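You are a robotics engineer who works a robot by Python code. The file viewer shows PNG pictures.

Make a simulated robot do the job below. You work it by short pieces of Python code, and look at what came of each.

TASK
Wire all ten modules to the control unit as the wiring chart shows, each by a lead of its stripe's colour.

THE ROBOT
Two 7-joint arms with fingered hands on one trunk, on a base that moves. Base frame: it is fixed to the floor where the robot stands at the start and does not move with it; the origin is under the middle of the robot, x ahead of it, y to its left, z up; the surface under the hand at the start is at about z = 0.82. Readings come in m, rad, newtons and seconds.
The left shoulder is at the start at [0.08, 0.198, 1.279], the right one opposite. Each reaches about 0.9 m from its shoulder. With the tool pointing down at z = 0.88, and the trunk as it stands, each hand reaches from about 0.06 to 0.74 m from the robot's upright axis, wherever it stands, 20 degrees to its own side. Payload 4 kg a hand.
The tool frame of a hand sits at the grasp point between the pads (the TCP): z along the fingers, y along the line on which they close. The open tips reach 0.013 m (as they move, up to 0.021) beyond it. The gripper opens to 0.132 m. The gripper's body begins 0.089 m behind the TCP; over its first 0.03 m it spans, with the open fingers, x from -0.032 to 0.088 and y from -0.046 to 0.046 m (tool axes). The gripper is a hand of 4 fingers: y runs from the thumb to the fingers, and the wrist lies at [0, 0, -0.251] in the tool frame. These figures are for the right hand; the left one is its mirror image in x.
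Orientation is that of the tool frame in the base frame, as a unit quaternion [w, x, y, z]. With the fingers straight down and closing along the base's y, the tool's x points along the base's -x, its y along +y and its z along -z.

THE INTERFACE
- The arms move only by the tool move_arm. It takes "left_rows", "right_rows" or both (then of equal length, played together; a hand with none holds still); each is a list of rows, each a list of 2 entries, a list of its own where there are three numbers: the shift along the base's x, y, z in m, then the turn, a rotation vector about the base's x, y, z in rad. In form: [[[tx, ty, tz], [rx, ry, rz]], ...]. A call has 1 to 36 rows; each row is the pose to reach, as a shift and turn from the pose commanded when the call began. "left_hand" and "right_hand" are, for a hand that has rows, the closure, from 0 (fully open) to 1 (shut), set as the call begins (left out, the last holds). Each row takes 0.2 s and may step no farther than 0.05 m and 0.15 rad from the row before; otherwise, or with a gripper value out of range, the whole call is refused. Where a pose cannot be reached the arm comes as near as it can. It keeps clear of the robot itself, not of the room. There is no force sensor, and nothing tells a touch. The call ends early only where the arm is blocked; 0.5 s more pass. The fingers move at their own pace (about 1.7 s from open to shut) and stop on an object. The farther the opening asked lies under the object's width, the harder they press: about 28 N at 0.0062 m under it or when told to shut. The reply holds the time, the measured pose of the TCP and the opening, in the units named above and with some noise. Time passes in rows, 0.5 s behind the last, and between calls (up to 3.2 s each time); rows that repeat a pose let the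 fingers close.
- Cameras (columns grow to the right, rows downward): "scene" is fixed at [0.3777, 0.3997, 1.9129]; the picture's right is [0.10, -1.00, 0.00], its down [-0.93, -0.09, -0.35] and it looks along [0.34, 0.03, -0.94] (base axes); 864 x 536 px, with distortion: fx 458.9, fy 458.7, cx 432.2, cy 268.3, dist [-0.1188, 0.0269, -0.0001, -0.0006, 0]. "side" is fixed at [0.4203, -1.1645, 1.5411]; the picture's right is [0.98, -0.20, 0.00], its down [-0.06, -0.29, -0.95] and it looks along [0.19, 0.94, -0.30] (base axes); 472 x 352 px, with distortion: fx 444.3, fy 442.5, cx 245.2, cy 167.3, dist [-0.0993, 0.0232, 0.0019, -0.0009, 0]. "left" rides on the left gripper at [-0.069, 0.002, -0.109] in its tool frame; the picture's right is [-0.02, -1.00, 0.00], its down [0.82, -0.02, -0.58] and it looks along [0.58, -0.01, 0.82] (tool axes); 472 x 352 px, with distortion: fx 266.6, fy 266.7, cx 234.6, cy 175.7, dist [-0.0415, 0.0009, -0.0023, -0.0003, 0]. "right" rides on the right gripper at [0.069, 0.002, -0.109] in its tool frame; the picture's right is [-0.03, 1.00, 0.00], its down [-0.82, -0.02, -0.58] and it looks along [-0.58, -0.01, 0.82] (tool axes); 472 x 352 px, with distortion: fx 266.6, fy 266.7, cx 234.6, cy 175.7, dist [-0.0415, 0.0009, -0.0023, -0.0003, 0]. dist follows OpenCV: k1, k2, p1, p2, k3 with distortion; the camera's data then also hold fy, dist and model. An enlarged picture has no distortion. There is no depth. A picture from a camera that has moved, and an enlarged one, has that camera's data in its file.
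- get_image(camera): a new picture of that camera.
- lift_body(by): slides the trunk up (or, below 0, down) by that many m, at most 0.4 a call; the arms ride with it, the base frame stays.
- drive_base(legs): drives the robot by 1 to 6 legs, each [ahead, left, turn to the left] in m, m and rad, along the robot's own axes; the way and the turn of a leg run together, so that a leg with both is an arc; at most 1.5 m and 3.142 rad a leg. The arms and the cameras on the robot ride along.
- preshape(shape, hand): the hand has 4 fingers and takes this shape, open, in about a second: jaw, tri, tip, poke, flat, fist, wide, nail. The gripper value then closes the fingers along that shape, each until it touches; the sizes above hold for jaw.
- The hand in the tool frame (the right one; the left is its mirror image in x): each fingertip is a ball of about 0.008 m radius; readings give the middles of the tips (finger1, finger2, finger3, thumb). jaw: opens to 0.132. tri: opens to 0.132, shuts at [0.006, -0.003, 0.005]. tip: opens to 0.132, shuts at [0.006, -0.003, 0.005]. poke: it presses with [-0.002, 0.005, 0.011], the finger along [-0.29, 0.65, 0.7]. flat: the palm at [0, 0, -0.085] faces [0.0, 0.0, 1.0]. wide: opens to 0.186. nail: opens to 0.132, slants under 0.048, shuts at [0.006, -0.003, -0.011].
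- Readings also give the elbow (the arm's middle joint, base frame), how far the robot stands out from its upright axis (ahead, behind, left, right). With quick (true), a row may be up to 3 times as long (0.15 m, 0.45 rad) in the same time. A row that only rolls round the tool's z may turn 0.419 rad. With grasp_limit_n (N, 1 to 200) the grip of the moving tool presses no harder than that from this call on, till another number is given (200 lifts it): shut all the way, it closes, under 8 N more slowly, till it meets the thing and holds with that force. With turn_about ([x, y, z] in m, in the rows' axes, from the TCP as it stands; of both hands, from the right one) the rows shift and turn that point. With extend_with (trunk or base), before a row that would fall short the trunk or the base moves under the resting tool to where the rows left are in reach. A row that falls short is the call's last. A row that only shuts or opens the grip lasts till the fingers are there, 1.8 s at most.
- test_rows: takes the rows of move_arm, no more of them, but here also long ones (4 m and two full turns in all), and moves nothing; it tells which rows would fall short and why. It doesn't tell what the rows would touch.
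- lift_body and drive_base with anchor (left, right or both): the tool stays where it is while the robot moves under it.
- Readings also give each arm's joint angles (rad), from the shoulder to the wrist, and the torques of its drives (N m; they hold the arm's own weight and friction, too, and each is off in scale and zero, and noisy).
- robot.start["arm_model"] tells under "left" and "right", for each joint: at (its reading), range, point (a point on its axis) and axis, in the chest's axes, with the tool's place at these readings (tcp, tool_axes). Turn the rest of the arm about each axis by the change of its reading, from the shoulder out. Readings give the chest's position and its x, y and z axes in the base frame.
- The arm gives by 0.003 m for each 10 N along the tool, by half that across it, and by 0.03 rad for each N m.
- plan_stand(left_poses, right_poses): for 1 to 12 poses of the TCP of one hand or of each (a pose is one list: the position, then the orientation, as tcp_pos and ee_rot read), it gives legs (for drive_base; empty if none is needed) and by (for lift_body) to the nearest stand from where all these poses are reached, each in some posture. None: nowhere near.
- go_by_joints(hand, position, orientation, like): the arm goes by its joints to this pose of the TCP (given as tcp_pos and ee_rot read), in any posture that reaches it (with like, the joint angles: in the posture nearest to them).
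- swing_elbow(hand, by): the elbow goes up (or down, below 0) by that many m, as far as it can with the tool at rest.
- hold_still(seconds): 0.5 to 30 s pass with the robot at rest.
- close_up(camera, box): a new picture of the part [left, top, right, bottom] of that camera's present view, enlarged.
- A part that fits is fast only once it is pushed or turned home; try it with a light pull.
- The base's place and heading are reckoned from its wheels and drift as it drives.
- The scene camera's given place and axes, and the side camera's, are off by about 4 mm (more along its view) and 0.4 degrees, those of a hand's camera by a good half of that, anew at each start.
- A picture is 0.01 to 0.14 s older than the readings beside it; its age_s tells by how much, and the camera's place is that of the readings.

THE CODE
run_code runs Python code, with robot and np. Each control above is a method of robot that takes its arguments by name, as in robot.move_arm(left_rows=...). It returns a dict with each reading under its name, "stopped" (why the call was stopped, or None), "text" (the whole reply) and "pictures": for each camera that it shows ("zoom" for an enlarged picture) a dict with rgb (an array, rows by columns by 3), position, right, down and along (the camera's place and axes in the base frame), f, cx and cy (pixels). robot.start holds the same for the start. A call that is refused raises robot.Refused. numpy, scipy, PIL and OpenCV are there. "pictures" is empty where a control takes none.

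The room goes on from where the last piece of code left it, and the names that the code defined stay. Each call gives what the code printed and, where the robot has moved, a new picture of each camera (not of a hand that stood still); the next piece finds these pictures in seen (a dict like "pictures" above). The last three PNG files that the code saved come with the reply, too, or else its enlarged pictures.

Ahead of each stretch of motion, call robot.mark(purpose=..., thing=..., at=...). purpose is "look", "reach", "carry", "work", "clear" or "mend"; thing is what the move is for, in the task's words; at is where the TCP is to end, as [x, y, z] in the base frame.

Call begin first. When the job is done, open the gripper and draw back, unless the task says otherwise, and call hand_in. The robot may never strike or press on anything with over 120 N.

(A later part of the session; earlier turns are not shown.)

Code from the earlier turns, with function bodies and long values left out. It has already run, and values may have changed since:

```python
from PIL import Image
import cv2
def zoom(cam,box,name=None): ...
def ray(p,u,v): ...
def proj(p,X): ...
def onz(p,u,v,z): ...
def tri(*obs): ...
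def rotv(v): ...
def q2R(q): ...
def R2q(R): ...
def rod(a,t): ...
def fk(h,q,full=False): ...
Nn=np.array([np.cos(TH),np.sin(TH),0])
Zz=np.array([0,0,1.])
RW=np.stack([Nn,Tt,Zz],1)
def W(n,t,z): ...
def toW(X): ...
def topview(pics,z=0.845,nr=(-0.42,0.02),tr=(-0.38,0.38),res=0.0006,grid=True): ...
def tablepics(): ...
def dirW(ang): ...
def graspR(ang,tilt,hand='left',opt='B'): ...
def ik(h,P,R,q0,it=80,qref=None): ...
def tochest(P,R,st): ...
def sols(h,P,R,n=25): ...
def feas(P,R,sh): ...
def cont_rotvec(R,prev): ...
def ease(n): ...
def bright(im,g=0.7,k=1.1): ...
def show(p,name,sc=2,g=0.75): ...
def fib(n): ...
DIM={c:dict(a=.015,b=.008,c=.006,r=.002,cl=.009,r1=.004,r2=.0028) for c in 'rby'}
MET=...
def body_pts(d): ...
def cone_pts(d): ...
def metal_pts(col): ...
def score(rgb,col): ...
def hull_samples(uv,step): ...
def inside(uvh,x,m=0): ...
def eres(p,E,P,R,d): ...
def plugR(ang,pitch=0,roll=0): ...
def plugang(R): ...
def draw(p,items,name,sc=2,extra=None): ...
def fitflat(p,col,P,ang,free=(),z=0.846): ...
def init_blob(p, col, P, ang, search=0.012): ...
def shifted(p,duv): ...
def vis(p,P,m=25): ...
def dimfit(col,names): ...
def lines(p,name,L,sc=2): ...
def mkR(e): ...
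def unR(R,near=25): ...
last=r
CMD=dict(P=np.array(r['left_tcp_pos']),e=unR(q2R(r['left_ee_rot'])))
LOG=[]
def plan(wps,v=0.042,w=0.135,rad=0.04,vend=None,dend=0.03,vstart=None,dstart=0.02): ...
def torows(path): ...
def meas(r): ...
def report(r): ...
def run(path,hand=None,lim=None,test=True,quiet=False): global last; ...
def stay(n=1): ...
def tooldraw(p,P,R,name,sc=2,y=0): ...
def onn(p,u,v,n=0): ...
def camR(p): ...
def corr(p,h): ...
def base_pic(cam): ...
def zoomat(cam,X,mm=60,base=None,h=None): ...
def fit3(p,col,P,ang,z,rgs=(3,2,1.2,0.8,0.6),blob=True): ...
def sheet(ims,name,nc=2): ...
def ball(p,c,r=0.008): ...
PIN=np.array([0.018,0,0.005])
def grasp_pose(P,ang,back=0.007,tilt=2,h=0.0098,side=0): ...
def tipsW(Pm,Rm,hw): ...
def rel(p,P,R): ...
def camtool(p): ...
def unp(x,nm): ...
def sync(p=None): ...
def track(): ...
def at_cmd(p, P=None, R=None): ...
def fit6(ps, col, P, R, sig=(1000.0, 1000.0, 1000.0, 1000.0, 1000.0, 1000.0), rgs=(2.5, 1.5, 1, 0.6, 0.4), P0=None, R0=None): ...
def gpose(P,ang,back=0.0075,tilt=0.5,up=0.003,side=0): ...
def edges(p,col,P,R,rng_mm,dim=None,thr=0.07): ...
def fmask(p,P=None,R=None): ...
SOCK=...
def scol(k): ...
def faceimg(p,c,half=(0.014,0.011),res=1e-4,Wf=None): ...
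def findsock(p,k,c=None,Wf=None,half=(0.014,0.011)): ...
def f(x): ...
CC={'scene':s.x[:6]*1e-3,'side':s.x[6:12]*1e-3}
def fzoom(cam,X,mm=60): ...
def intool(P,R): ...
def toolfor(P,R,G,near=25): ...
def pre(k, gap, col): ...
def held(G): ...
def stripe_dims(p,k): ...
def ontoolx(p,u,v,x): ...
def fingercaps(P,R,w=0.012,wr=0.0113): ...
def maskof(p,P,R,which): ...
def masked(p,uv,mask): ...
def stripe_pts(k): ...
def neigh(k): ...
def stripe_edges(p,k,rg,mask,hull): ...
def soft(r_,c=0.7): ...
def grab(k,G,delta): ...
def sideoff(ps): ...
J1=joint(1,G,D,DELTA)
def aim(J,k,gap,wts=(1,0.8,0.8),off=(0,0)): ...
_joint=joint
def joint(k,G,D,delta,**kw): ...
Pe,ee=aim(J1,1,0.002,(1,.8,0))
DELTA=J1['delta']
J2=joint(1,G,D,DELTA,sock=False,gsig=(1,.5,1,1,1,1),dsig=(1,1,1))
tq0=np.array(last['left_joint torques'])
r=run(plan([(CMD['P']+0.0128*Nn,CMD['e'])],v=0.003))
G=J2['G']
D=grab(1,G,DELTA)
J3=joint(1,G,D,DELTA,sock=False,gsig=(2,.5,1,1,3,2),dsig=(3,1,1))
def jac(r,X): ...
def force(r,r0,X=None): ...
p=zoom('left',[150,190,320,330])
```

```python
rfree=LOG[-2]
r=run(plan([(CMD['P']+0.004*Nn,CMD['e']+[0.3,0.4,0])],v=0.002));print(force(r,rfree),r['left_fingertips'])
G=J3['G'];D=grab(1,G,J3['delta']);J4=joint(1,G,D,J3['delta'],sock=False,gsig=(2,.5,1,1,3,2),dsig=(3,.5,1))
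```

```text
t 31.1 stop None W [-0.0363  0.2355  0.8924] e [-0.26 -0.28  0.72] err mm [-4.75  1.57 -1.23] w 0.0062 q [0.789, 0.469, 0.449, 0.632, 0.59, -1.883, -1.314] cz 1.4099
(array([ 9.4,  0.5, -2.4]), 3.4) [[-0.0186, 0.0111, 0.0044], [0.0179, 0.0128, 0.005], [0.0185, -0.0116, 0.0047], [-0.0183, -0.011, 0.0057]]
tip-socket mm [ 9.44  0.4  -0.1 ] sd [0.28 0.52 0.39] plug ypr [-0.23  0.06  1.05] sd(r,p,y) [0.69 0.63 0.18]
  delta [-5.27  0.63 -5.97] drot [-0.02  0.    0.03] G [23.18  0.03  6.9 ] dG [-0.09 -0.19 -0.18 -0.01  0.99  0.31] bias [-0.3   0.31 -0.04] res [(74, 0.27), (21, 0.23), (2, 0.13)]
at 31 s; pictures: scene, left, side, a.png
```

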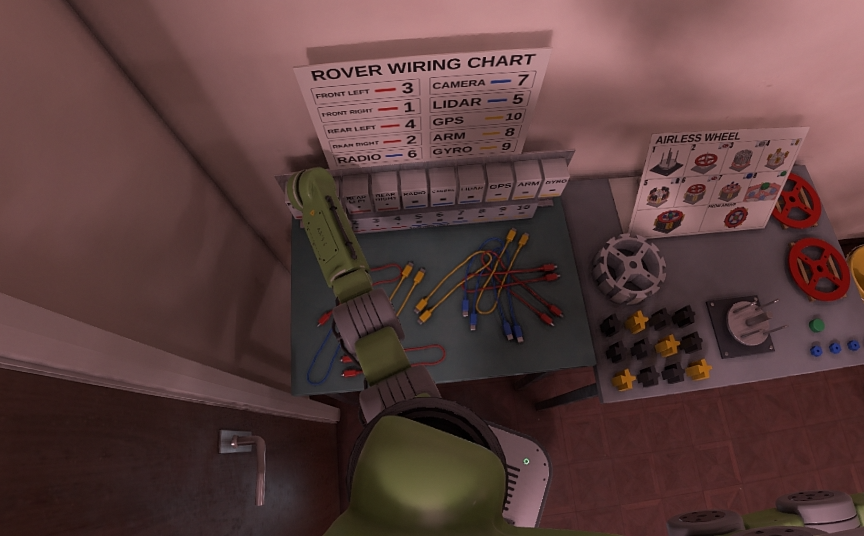

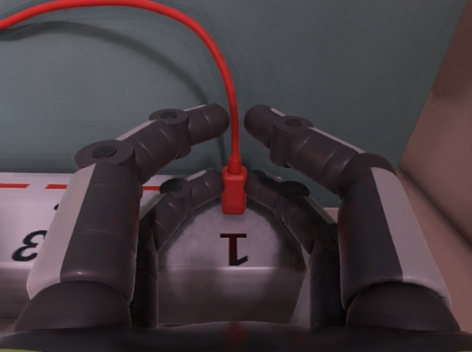

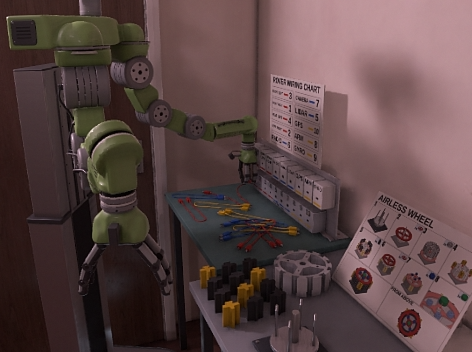

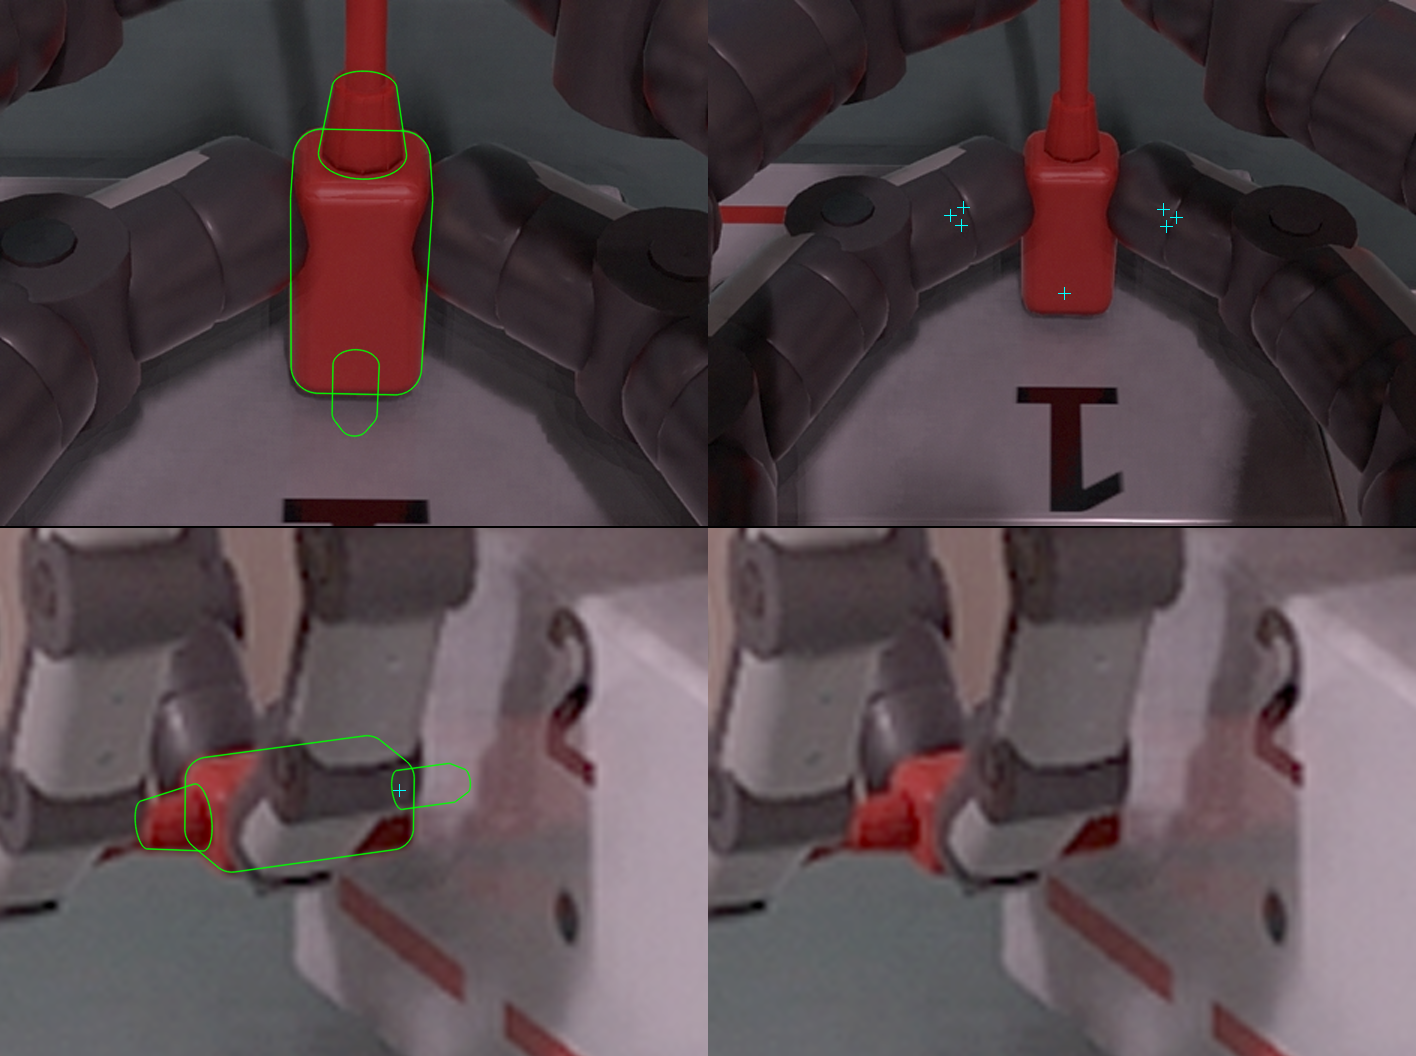

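```python
r=run(plan([(CMD['P']+0.002*Nn,CMD['e'])],v=0.002));print(force(r,rfree))
G=J4['G'];D=grab(1,G,J4['delta']);J5=joint(1,G,D,J4['delta'],sock=False,gsig=(2,.5,1,1,3,2),dsig=(3,.3,1))
```

```text
t 31.9 stop None W [-0.0358  0.2355  0.8924] e [-0.26 -0.39  0.73] err mm [-6.24  1.57 -1.23] w 0.0062 q [0.789, 0.482, 0.438, 0.623, 0.585, -1.876, -1.316] cz 1.4096
(array([13.8,  0.3, -3.4]), 2.7)
tip-socket mm [ 9.58  0.47 -0.16] sd [0.23 0.35 0.37] plug ypr [-0.17 -0.46  0.93] sd(r,p,y) [0.67 0.65 0.17]
  delta [-6.61  0.64 -6.04] drot [-0.01  0.01  0.02] G [22.67 -0.    6.67] dG [-0.51 -0.04 -0.23 -0.13  0.51  0.06] bias [-0.42  0.27 -0.02] res [(76, 0.27), (21, 0.29), (2, 0.1)]
at 32 s; pictures: scene, side, a.png
```

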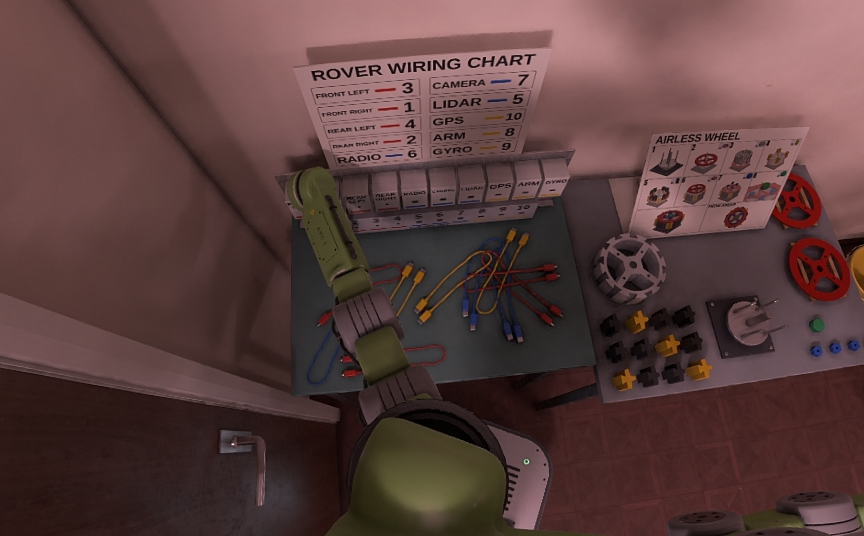

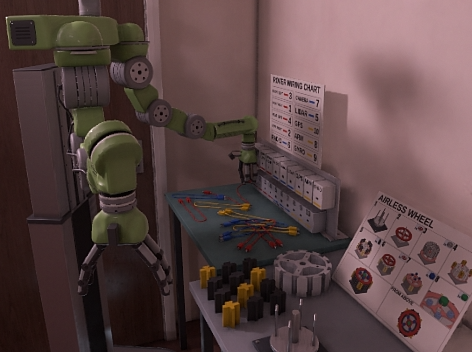

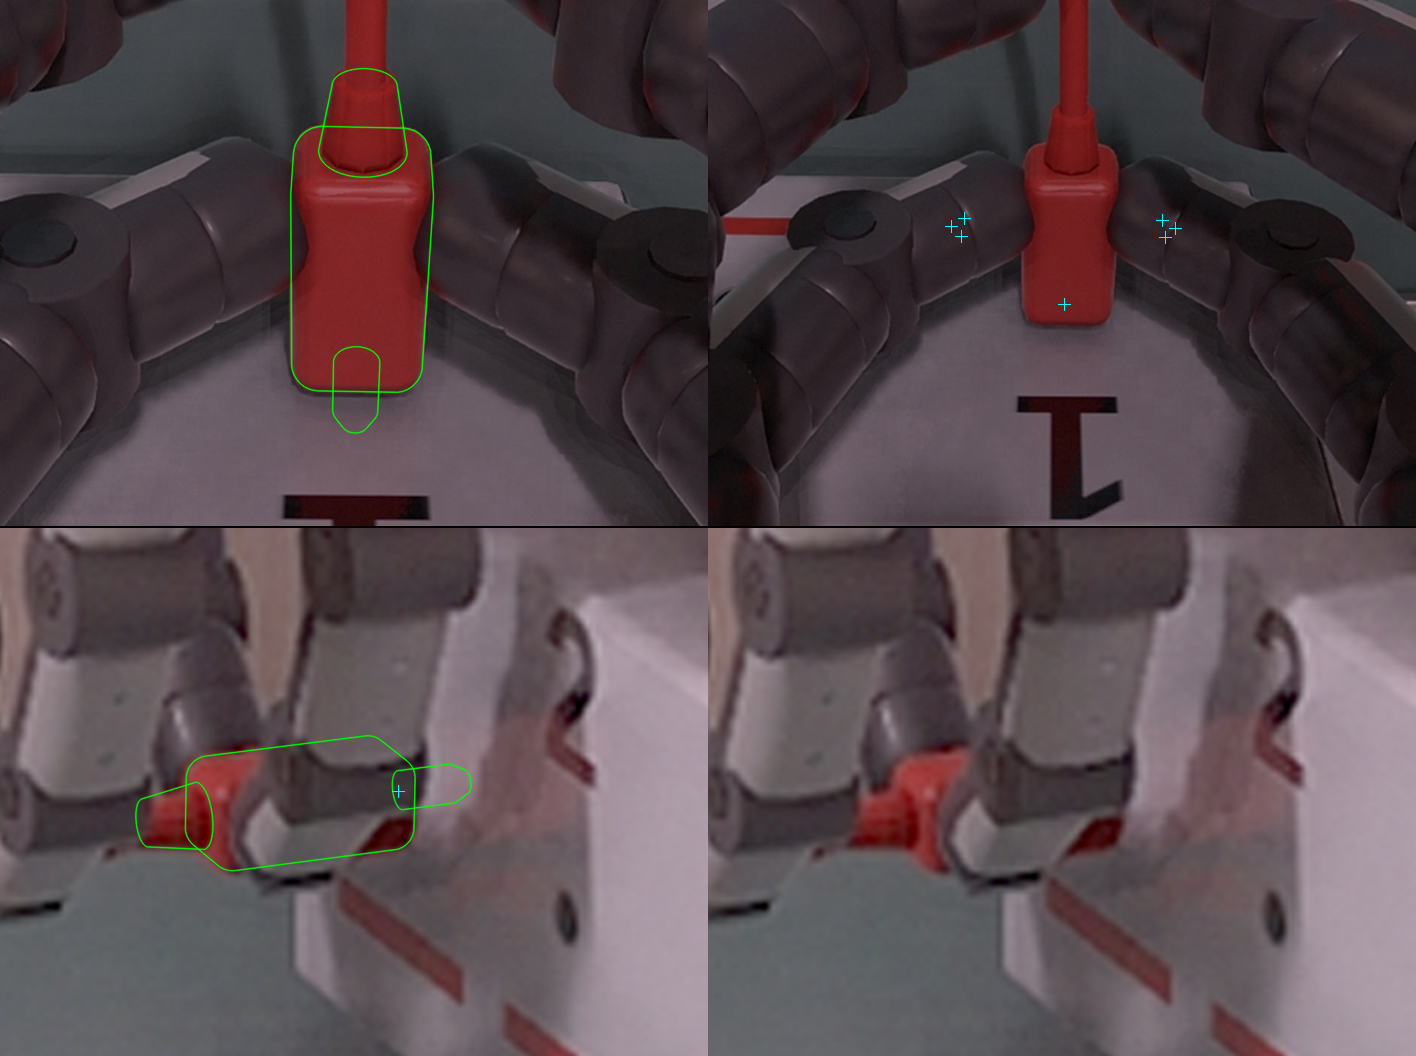

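```python
r=run(plan([(CMD['P']-0.0072*Nn,CMD['e']+[0,-0.3,0])],v=0.004));print(force(r,rfree))
G=J5['G'];D=grab(1,G,DELTA);J6=joint(1,G,D,DELTA+[0.001,0,0],sock=False,gsig=(2,.5,1,1,3,2),dsig=(3,.3,1))
```

```text
t 32.6 stop None W [-0.0367  0.2352  0.8927] e [-0.26 -0.16  0.71] err mm [ 0.1   1.33 -0.93] w 0.0066 q [0.791, 0.442, 0.469, 0.651, 0.597, -1.894, -1.309] cz 1.4107
(array([ 1.8, -0.8,  0.8]), 2.2)
tip-socket mm [ 9.57  0.33 -0.35] sd [0.23 0.36 0.35] plug ypr [-0.15 -1.04  0.76] sd(r,p,y) [0.69 0.6  0.17]
  delta [-0.26  0.34 -5.64] drot [-0.06 -0.06  0.1 ] G [23.54 -0.14  6.93] dG [ 0.87 -0.13  0.26 -0.12  0.36 -0.07] bias [-0.43  0.27 -0.09] res [(73, 0.21), (23, 0.21), (2, 0.32)]
at 33 s; pictures: scene, side, a.png
```

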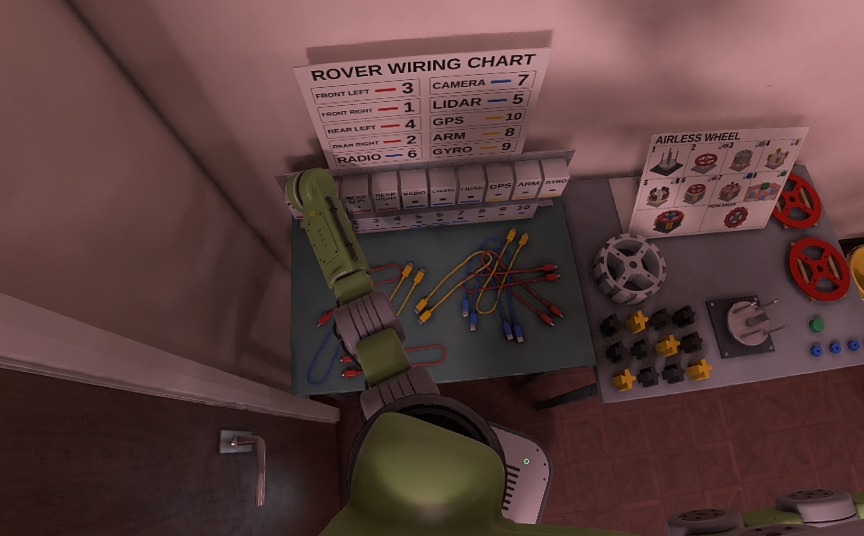

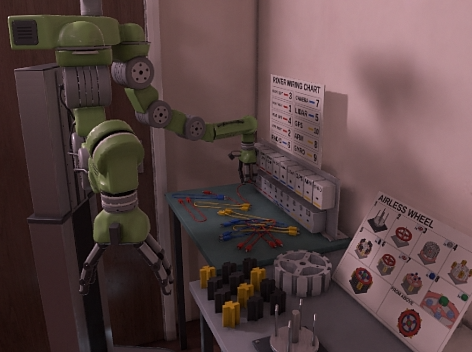

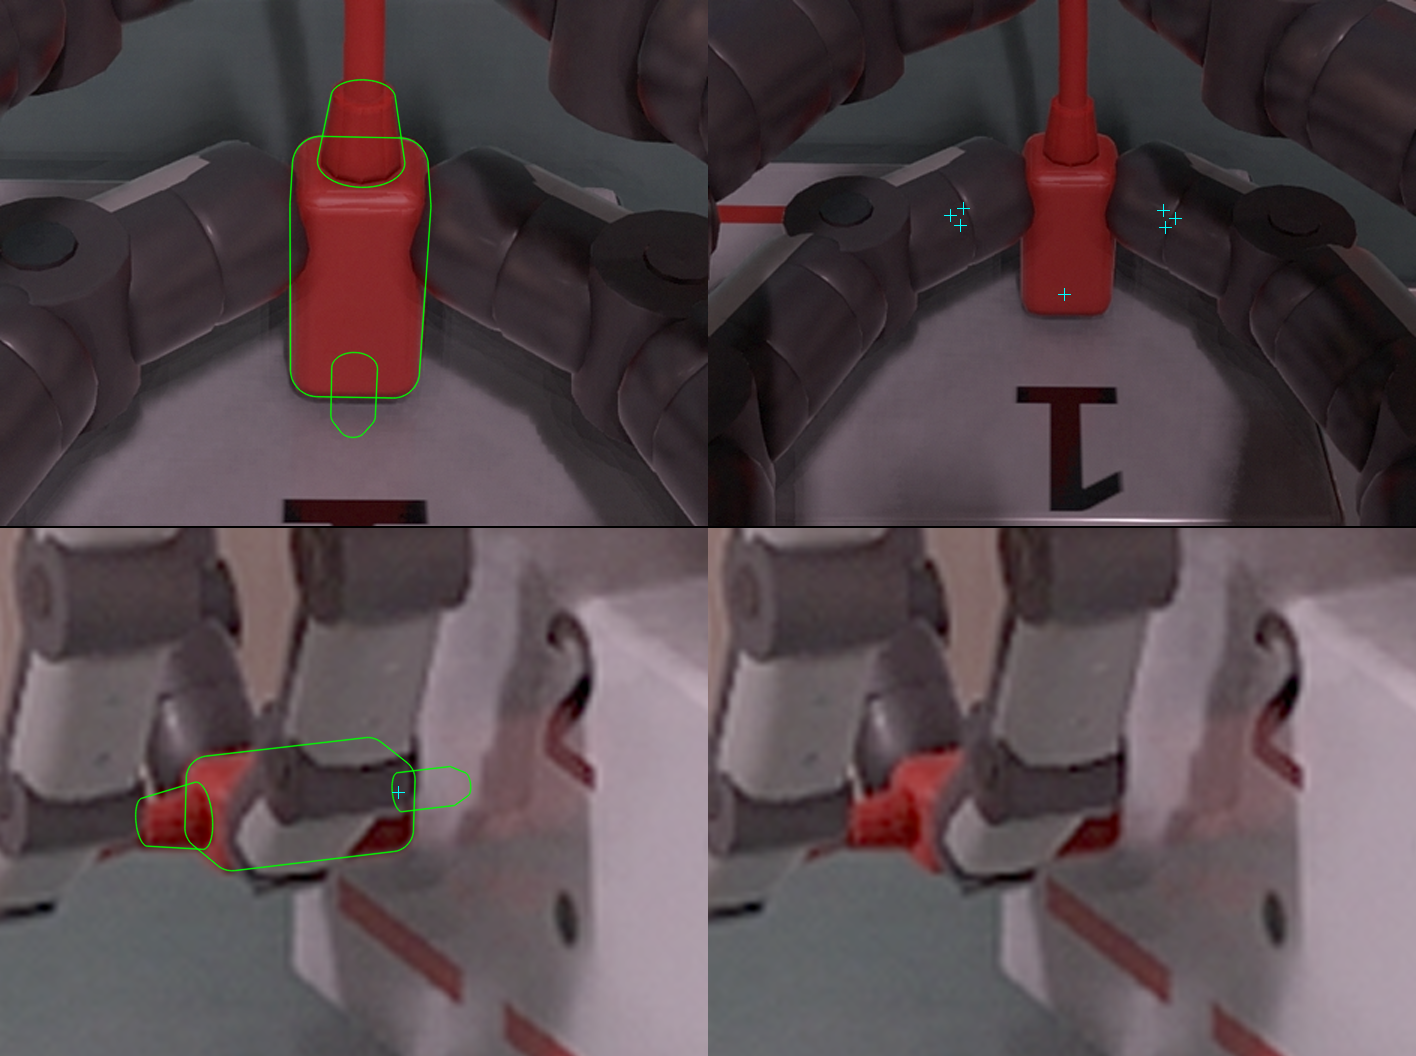

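```python
ZR=0.8355   # table in the rack's frame
def overview(name='top'):
    ps=[corr(p,CC['scene']) for p in tablepics()];im=topview(ps,z=ZR+0.0062,res=0.00065);Image.fromarray(im).save(name+'.png');return ps
def sideview(name='side',boxes=([165,170,255,237],[205,190,305,264])):
    sheet([cv2.resize(bright(zoom('side',b_)['rgb'],0.65),None,fx=1.7,fy=1.7,interpolation=cv2.INTER_CUBIC) for b_ in boxes],name)
TP=overview();sideview()
```

```text
at 33 s; pictures: top.png, side.png
```

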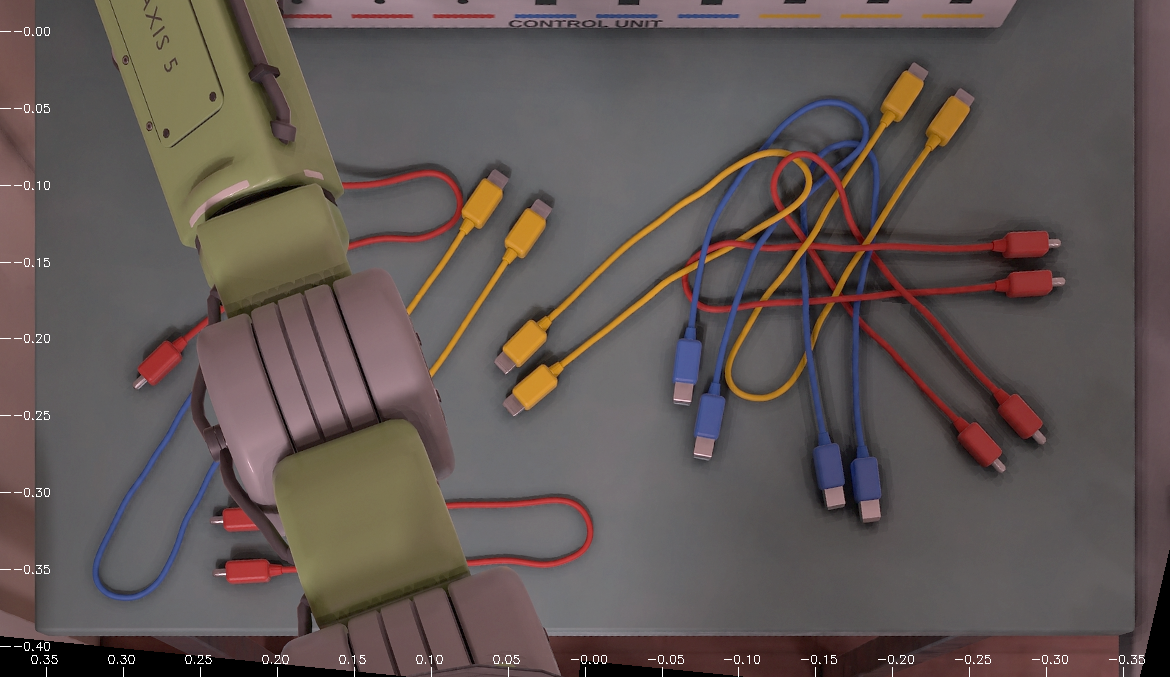

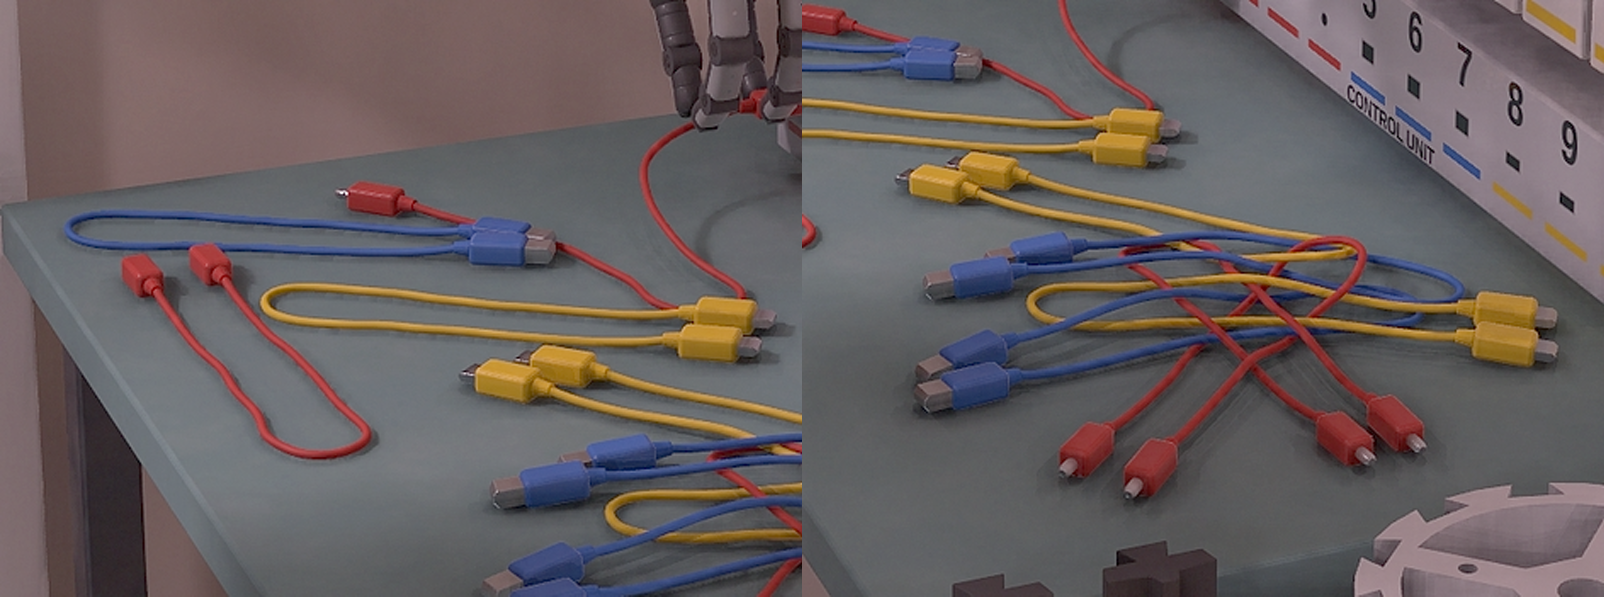

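```python
r=run(plan([(CMD['P']-0.001*Nn,CMD['e'])],v=0.002),quiet=True);print('pull',force(r,rfree))
DELTA=np.array([-0.0011,0.0005,-0.0055])
def cmdpos(n,t,z): return W(*(np.array([n,t,z])-DELTA))
def leave_to(P,e,hand=0.838,clear=0.955,via=()):
    c=toW(CMD['P']);zc=max(clear,c[2]+0.035);e0=CMD['e'].copy()
    wps=[(CMD['P']+0.014*Zz-0.006*Nn,e0),(W(c[0]-0.05,c[1],zc),e0)]+list(via)+[(P+np.array([0,0,0.05]),e),(P,e)]
    return np.r_[stay(2),plan(wps,rad=0.05,vstart=0.012,dstart=0.012,vend=0.015)]
Pp=cmdpos(-0.318,0.22,ZR+0.0062);Pg,eg=gpose(Pp,91,up=0.0018)
robot.mark(purpose='clear',thing='red plug in port 1',at=(CMD['P']+0.05*Zz-0.05*Nn).tolist())
path=leave_to(Pg+0.024*Zz,eg);print(len(path))
robot.mark(purpose='reach',thing='front red lead, first plug',at=Pg.tolist())
r=run(path,hand=0.838)
def look_plug(col,Pp,ang,name='a',zs=1.5,tilt=(.05,.05),blob=True):
    b=at_cmd(base_pic('left'));pw=at_cmd(zoomat('left',Pp,95,b))
    P=Pp
    if blob: d=init_blob(pw,col,Pp,ang,0.009);P=onz(pw,*(proj(pw,Pp)[0]+d),Pp[2])
    pa=at_cmd(zoomat('left',P,55,b));w_=last['left_width']/2+0.008
    pa['mask']=[(c0,r_) for c0,r_,s_,x_ in fingercaps(CMD['P'],mkR(CMD['e']),w_,w_)]
    P,R,inf=fit6([pa],col,P,plugR(ang),sig=(1e3,1e3,zs,tilt[0],tilt[1],1e3),rgs=(3,2,1.2,0.7,0.4))
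    print('plug',toW(P),plugang(R).round(2),inf)
    sheet([draw(pw,[],None,1.5),draw(pa,[(col,P,R)],None,1.5)],name);return P,R
P6,R6=look_plug('r',Pp,91)
sheet([bright(fzoom('side',W(-0.015,0.234,0.881))['rgb']),bright(fzoom('scene',W(-0.015,0.234,0.881))['rgb'])],'b')
```

```text
pull (array([-1.8, -0.6,  0.7]), 2.2)
22
t 38.4 stop None W [-0.3169  0.1953  0.8776] e [90.96  0.55 -0.14] err mm [-0.45  1.34 -0.24] w 0.0208 q [1.009, -0.867, 1.162, 1.321, 0.637, -1.967, 0.105] cz 1.4099
plug [-0.3137  0.2198  0.8469] [92.62 -0.   -0.  ] {'med': 0.27, 'n': 129, 'sd': [0.02, 0.22, 0.28, 0.05, 0.05, 0.13]}
at 38 s; pictures: scene, left, side, a.png, b.png
```

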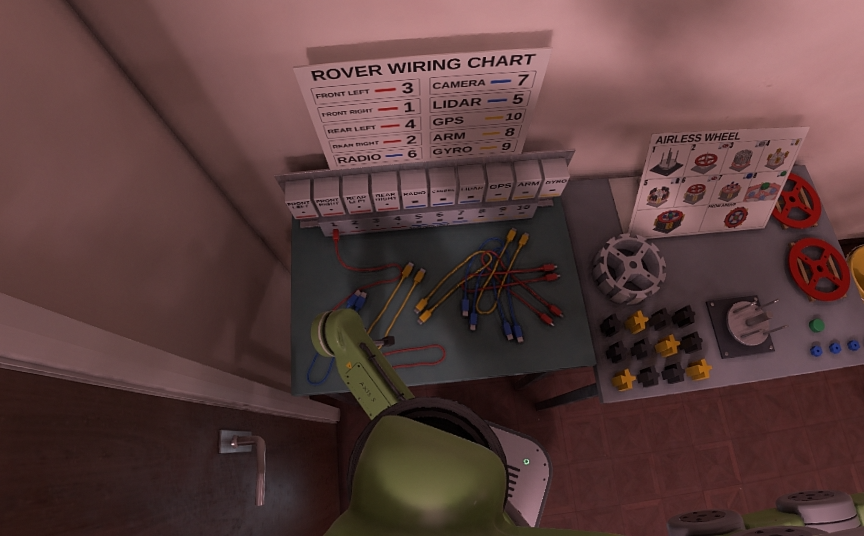

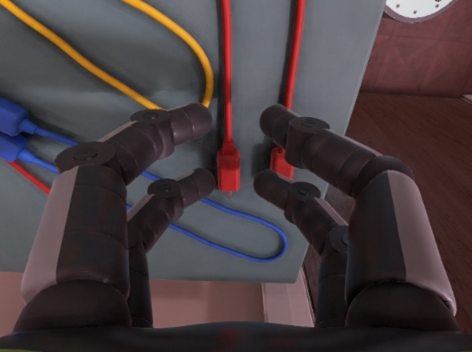

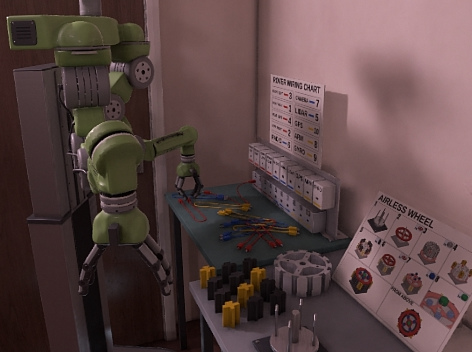

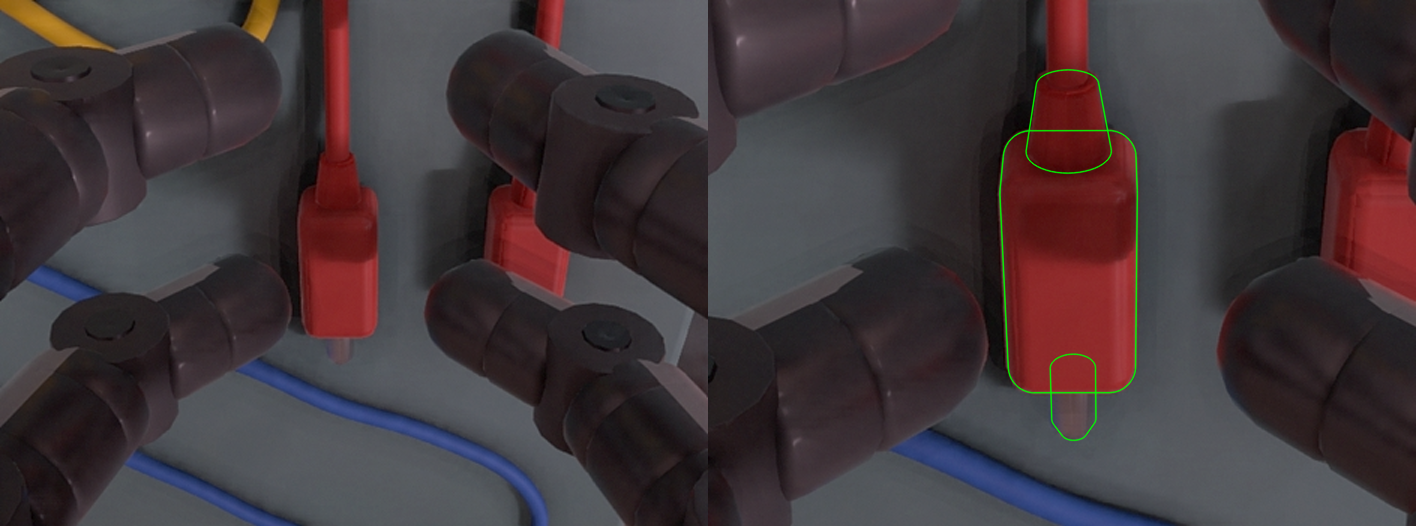

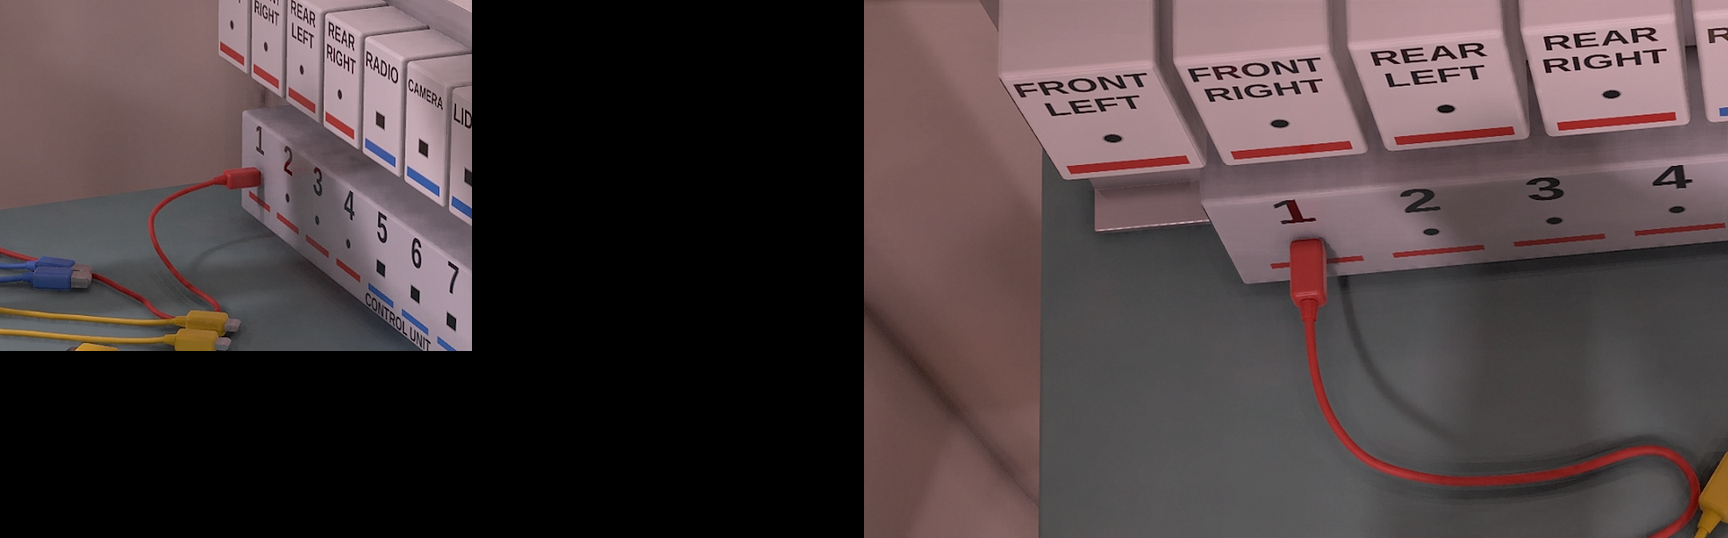

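```python
def pick(col,P,R,up=0.0018,back=0.0075,side=0,lift=0.03,tilt=0.5,close=None,name='a',check=True):
    global G
    a=plugang(R);ang=(a[0]-CMD['e'][0]+180)%360-180+CMD['e'][0]
    Pg,eg=gpose(P,ang,back=back,tilt=tilt,up=up,side=side);r0=last
    r=run(plan([(Pg+0.014*Zz,eg),(Pg,eg)],v=0.008,vend=0.005,dend=0.006,rad=0.006),quiet=True);print('down',force(r,r0,Pg),r['left_width'])
    if check:
        b=at_cmd(base_pic('left'));pa=at_cmd(zoomat('left',P,55,b));w_=last['left_width']/2+0.008
        pa['mask']=[(c0,r_) for c0,r_,s_,x_ in fingercaps(CMD['P'],mkR(CMD['e']),w_,w_)]
        P,R,inf=fit6([pa],col,P,R,sig=(1e3,1e3,2,.3,1,1e3),rgs=(2.5,1.5,1,0.6,0.4));pin=R.T@(CMD['P']+mkR(CMD['e'])@PIN-P)*1e3
        print('pinch in plug',pin.round(2),plugang(R).round(1),inf)
        if pin[2]>3.6 or abs(pin[0]+back*1e3)>2.5 or abs(pin[1])>3.5: draw(pa,[(col,P,R)],name);return False
    g=intool(P,R);G=(g[0]*[1,0,1],g[1])
    cl=close or 1-(2*DIM[col]['b']-0.0072)/0.132
    path=stay(3)
    if lift: path=np.r_[path,plan([(CMD['P']+lift*Zz,CMD['e'])],v=0.012)]
    run(path,hand=cl,test=False);return True
def inhand(col,name='a'):
    global G
    Ph,Rh=held(G);b=at_cmd(base_pic('left'));pa=at_cmd(zoomat('left',Ph,54,b));pa['mask']=maskof(pa,CMD['P'],mkR(CMD['e']),'left')
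    P,R,inf=fit6([pa],col,Ph,Rh,sig=(1.5,1.5,1,2,3,5),rgs=(2,1.5,1,0.6,0.4));G=intool(P,R);print('G',(G[0]*1e3).round(2),'ypr',(plugang(R)-[CMD['e'][0],0,0]).round(2),inf,last['left_fingertips'])
    if name: sheet([draw(at_cmd(zoomat('left',Ph-0.02*Rh[:,0],130,b)),[],None,1.5),draw(pa,[(col,P,R)],None,1.5)],name)
if pick('r',P6,R6): inhand('r')
```

```text
down (array([-0.1, -0.4, -0.2]), 2.5) 0.0215
pinch in plug [-8.02  1.02  2.67] [93.  -0.7 -0. ] {'med': 0.27, 'n': 124, 'sd': [0.03, 0.26, 0.33, 0.27, 0.64, 0.14]}
t 43.2 stop None W [-0.3132  0.1958  0.883 ] e [92.52  0.89 -0.03] err mm [-0.73  1.56 -0.56] w 0.0068 q [1.0, -0.867, 1.187, 1.311, 0.644, -1.984, 0.147] cz 1.4099
G [25.79  0.03  7.73] ypr [-0.26 -1.67  0.31] {'med': 0.25, 'n': 72, 'sd': [0.05, 0.42, 0.55, 0.98, 1.07, 0.21]} [[-0.0182, 0.0122, 0.0052], [0.0177, 0.0127, 0.0067], [0.0176, -0.0131, 0.0058], [-0.0181, -0.012, 0.0055]]
at 43 s; pictures: scene, left, side, a.png
```

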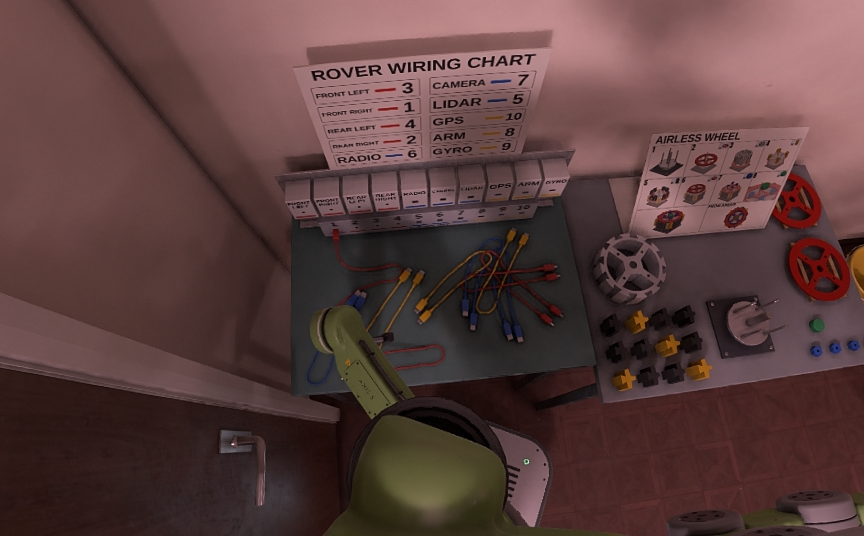

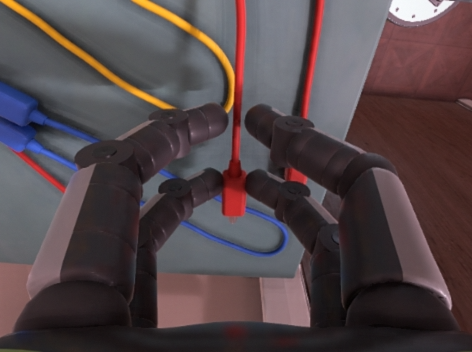

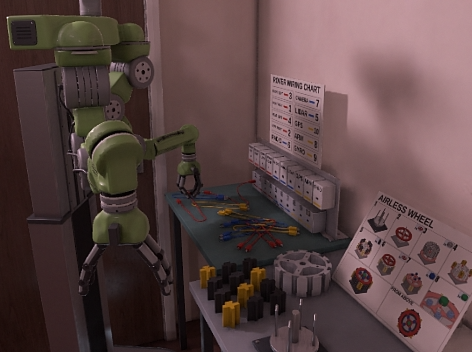

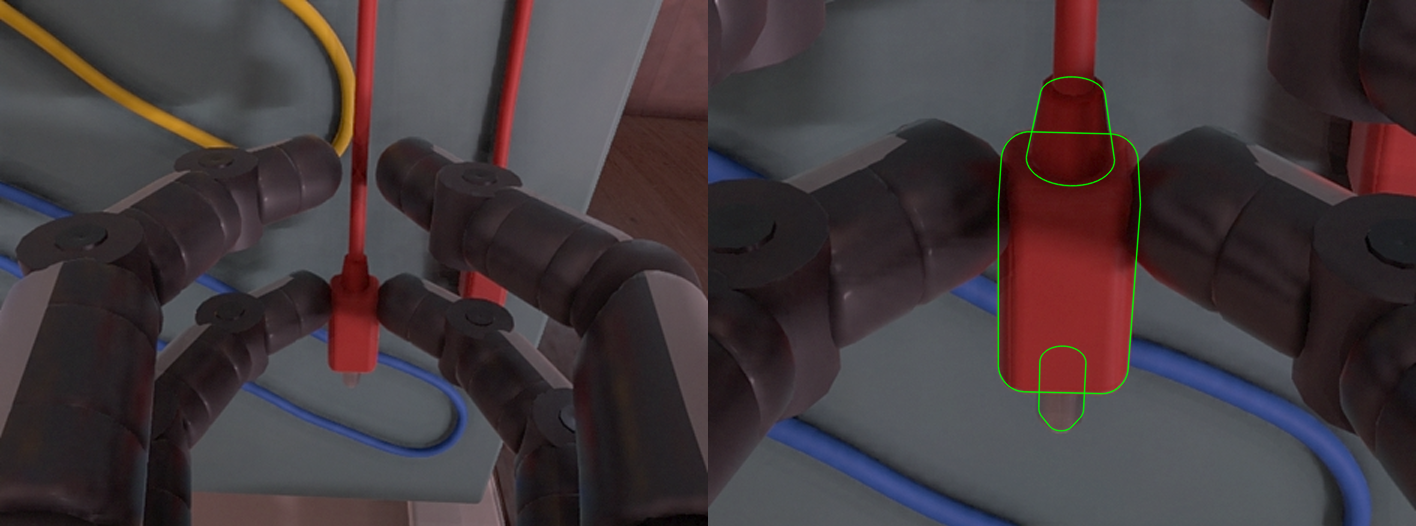

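```python
def prepose(k,gap=0.022):
    col=scol(k);Rl=G[1]
    return toolfor(pre(k,gap,col)-RW@DELTA,plugR(0),G)
def carry(k,via=(),zc=0.915,**kw):
    global D,J,rfree
    Pe,ee=prepose(k);ee[1:]=np.clip(ee[1:],-2,3);c=toW(Pe)
    robot.mark(purpose='carry',thing={'r':'red','b':'blue','y':'yellow'}[scol(k)]+' plug to '+('port %d'%k if isinstance(k,int) else 'module '+k),at=Pe.tolist())
    path=plan(list(via)+[(W(c[0]-0.05,c[1],max(zc,c[2]+0.005)),ee),(Pe,ee)],vend=0.012,rad=0.06,**kw);print(len(path),'rows')
    rfree=run(path);D=grab(k,G,DELTA);J=joint(k,G,D,DELTA,gsig=(2,1,2,3,5,4))
carry(3,via=[(W(-0.27,0.18,0.915),[55,.5,0])])
```

```text
18 rows
t 47.3 stop None W [-0.071   0.1306  0.891 ] e [ 0.08  2.06 -0.09] err mm [-0.98  1.17 -2.25] w 0.0067 q [0.616, 0.047, 0.806, 0.787, 0.651, -1.96, -1.094] cz 1.4087
tip-socket mm [-21.67  -0.86   0.25] sd [0.18 0.15 0.25] plug ypr [ 0.25  0.51 -0.12] sd(r,p,y) [1.04 0.53 0.2 ]
  delta [-0.88 -0.44 -5.67] drot [ 0.03 -0.21  0.08] G [25.88  0.09  7.6 ] dG [ 0.09  0.06 -0.12 -0.15 -0.3   0.17] bias [-0.11  0.28 -0.27] res [(73, 0.26), (26, 0.28), (31, 0.32), (2, 0.12)]
at 47 s; pictures: scene, left, side, a.png
```

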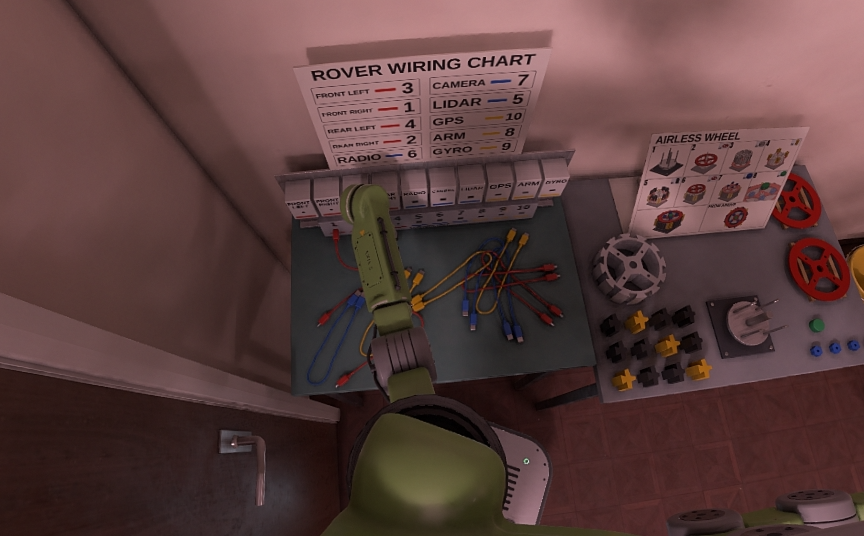

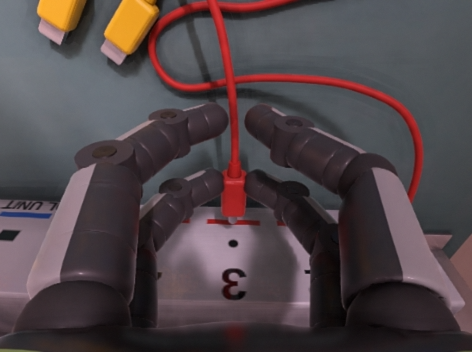

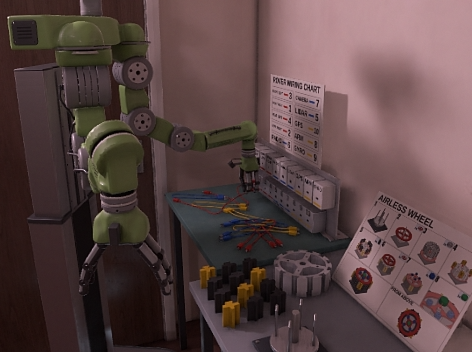

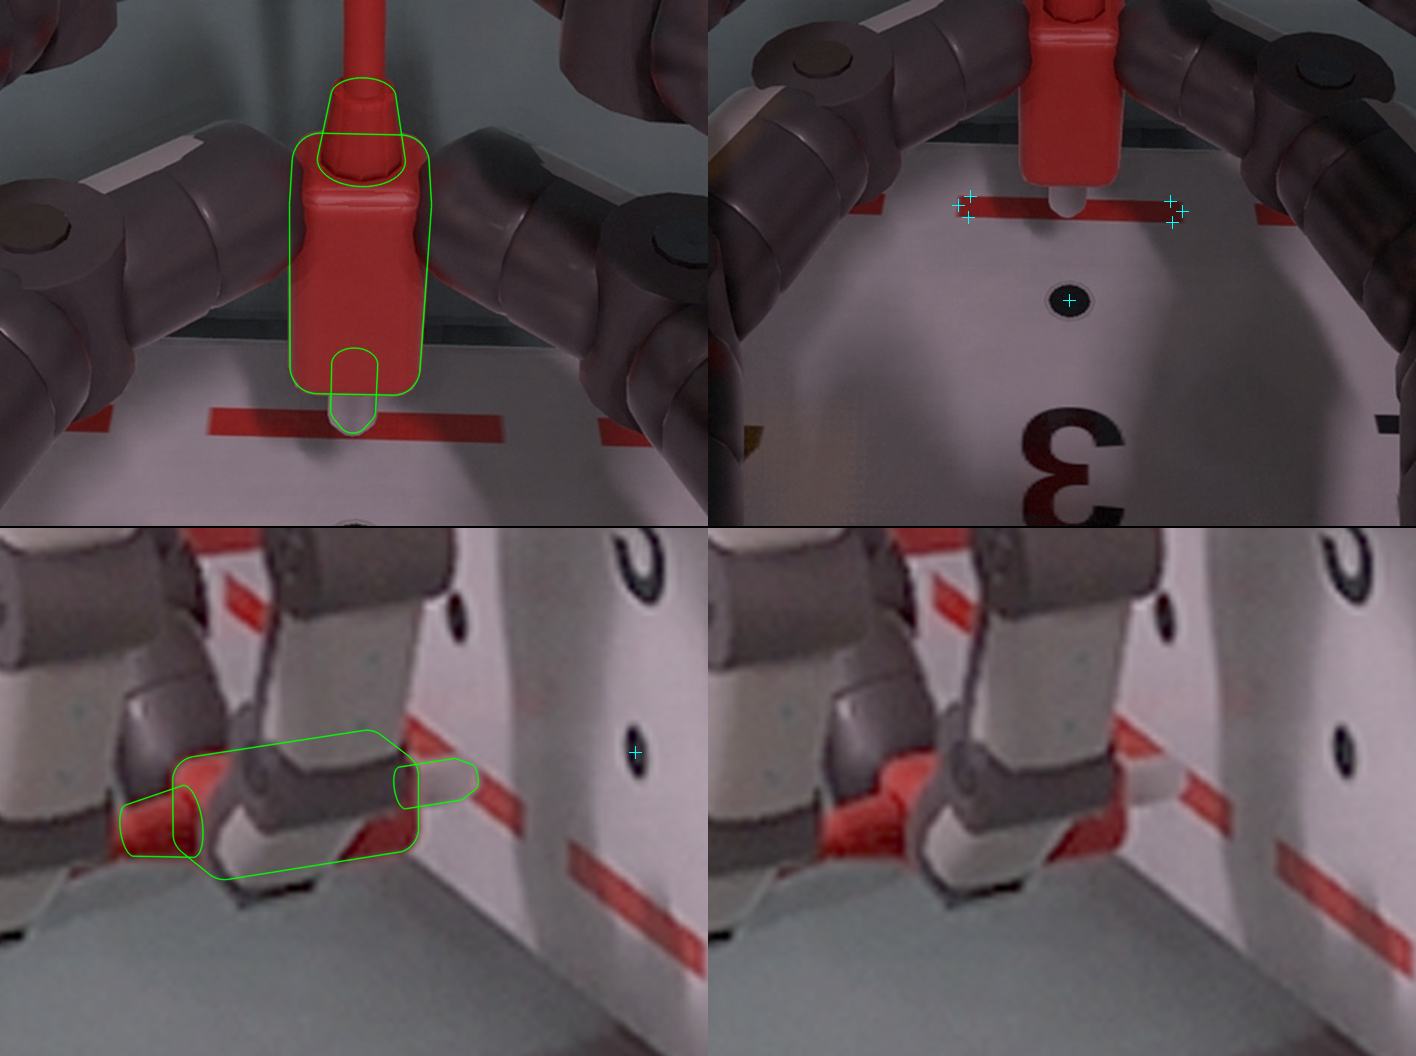

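```python
def push(k,over=0.0063,wts=None,off=(0,0),depth=None):
    global J,Jp,DELTA,Jpre
    col=scol(k);wts=wts or ((1,.7,0) if col=='r' else (1,.7,.6));Jpre=J
    Pe,ee=aim(J,k,0.003,wts,off);d=0.003+(MET[col]['l']+over if depth is None else depth)
    robot.mark(purpose='work',thing='press the plug home in '+('port %d'%k if isinstance(k,int) else 'module '+k),at=(Pe+(0.003+MET[col]['l'])*Nn).tolist())
    p1=plan([(Pe-0.006*Nn,ee),(Pe,ee)],v=0.008,rad=0.004);n=int(np.ceil(d/0.0032))
    p2=np.array([np.r_[Pe+d*u*Nn,ee+[0,0.4*u*(depth is None),0]] for u in np.arange(1,n+1)/n])
    r=run(np.r_[p1,p2]);DELTA=J['delta'].copy();print('push',force(r,rfree),r['left_fingertips'][1:3])
    seat(k,-over if depth is None else 0)
def seat(k,dn=0.0,name='a'):
    global Jp
    d0=DELTA+[dn*0.85,0,0];g=(Jpre['G'][0]+[dn*0.15,0,0],Jpre['G'][1]);D=grab(k,g,d0);Jp=joint(k,g,D,d0,sock=False,gsig=(2,.5,1,1,2,2),dsig=(3,.4,1),name=name)
def tug(k,back=0.0083):
    robot.mark(purpose='work',thing='light pull on the plug',at=(CMD['P']-back*Nn).tolist())
    r=run(plan([(CMD['P']-back*Nn,CMD['e']+[0,-0.4,0])],v=0.004),quiet=True);print('pull',force(r,rfree));seat(k,0.001,None)
push(3)
```

```text
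t 49.8 stop None W [-0.0388  0.1315  0.8925] e [ 0.08  1.71 -0.17] err mm [-5.99  1.01 -0.8 ] w 0.0064 q [0.607, 0.234, 0.691, 0.661, 0.616, -1.894, -1.119] cz 1.4102
push (array([9.1, 0.2, 0.6]), 3.1) [[0.0179, 0.0117, 0.006], [0.018, -0.0128, 0.0045]]
tip-socket mm [ 9.06 -0.5   0.09] sd [0.24 0.44 0.33] plug ypr [-0.75 -0.18 -0.24] sd(r,p,y) [0.72 0.55 0.16]
  delta [-6.06 -0.45 -5.69] drot [-0.12  0.04  0.14] G [24.62  0.29  7.4 ] dG [-0.32  0.2  -0.21  0.03  0.49 -0.81] bias [-0.28  0.24 -0.03] res [(73, 0.26), (22, 0.22), (4, 0.2)]
at 50 s; pictures: scene, left, side, a.png
```

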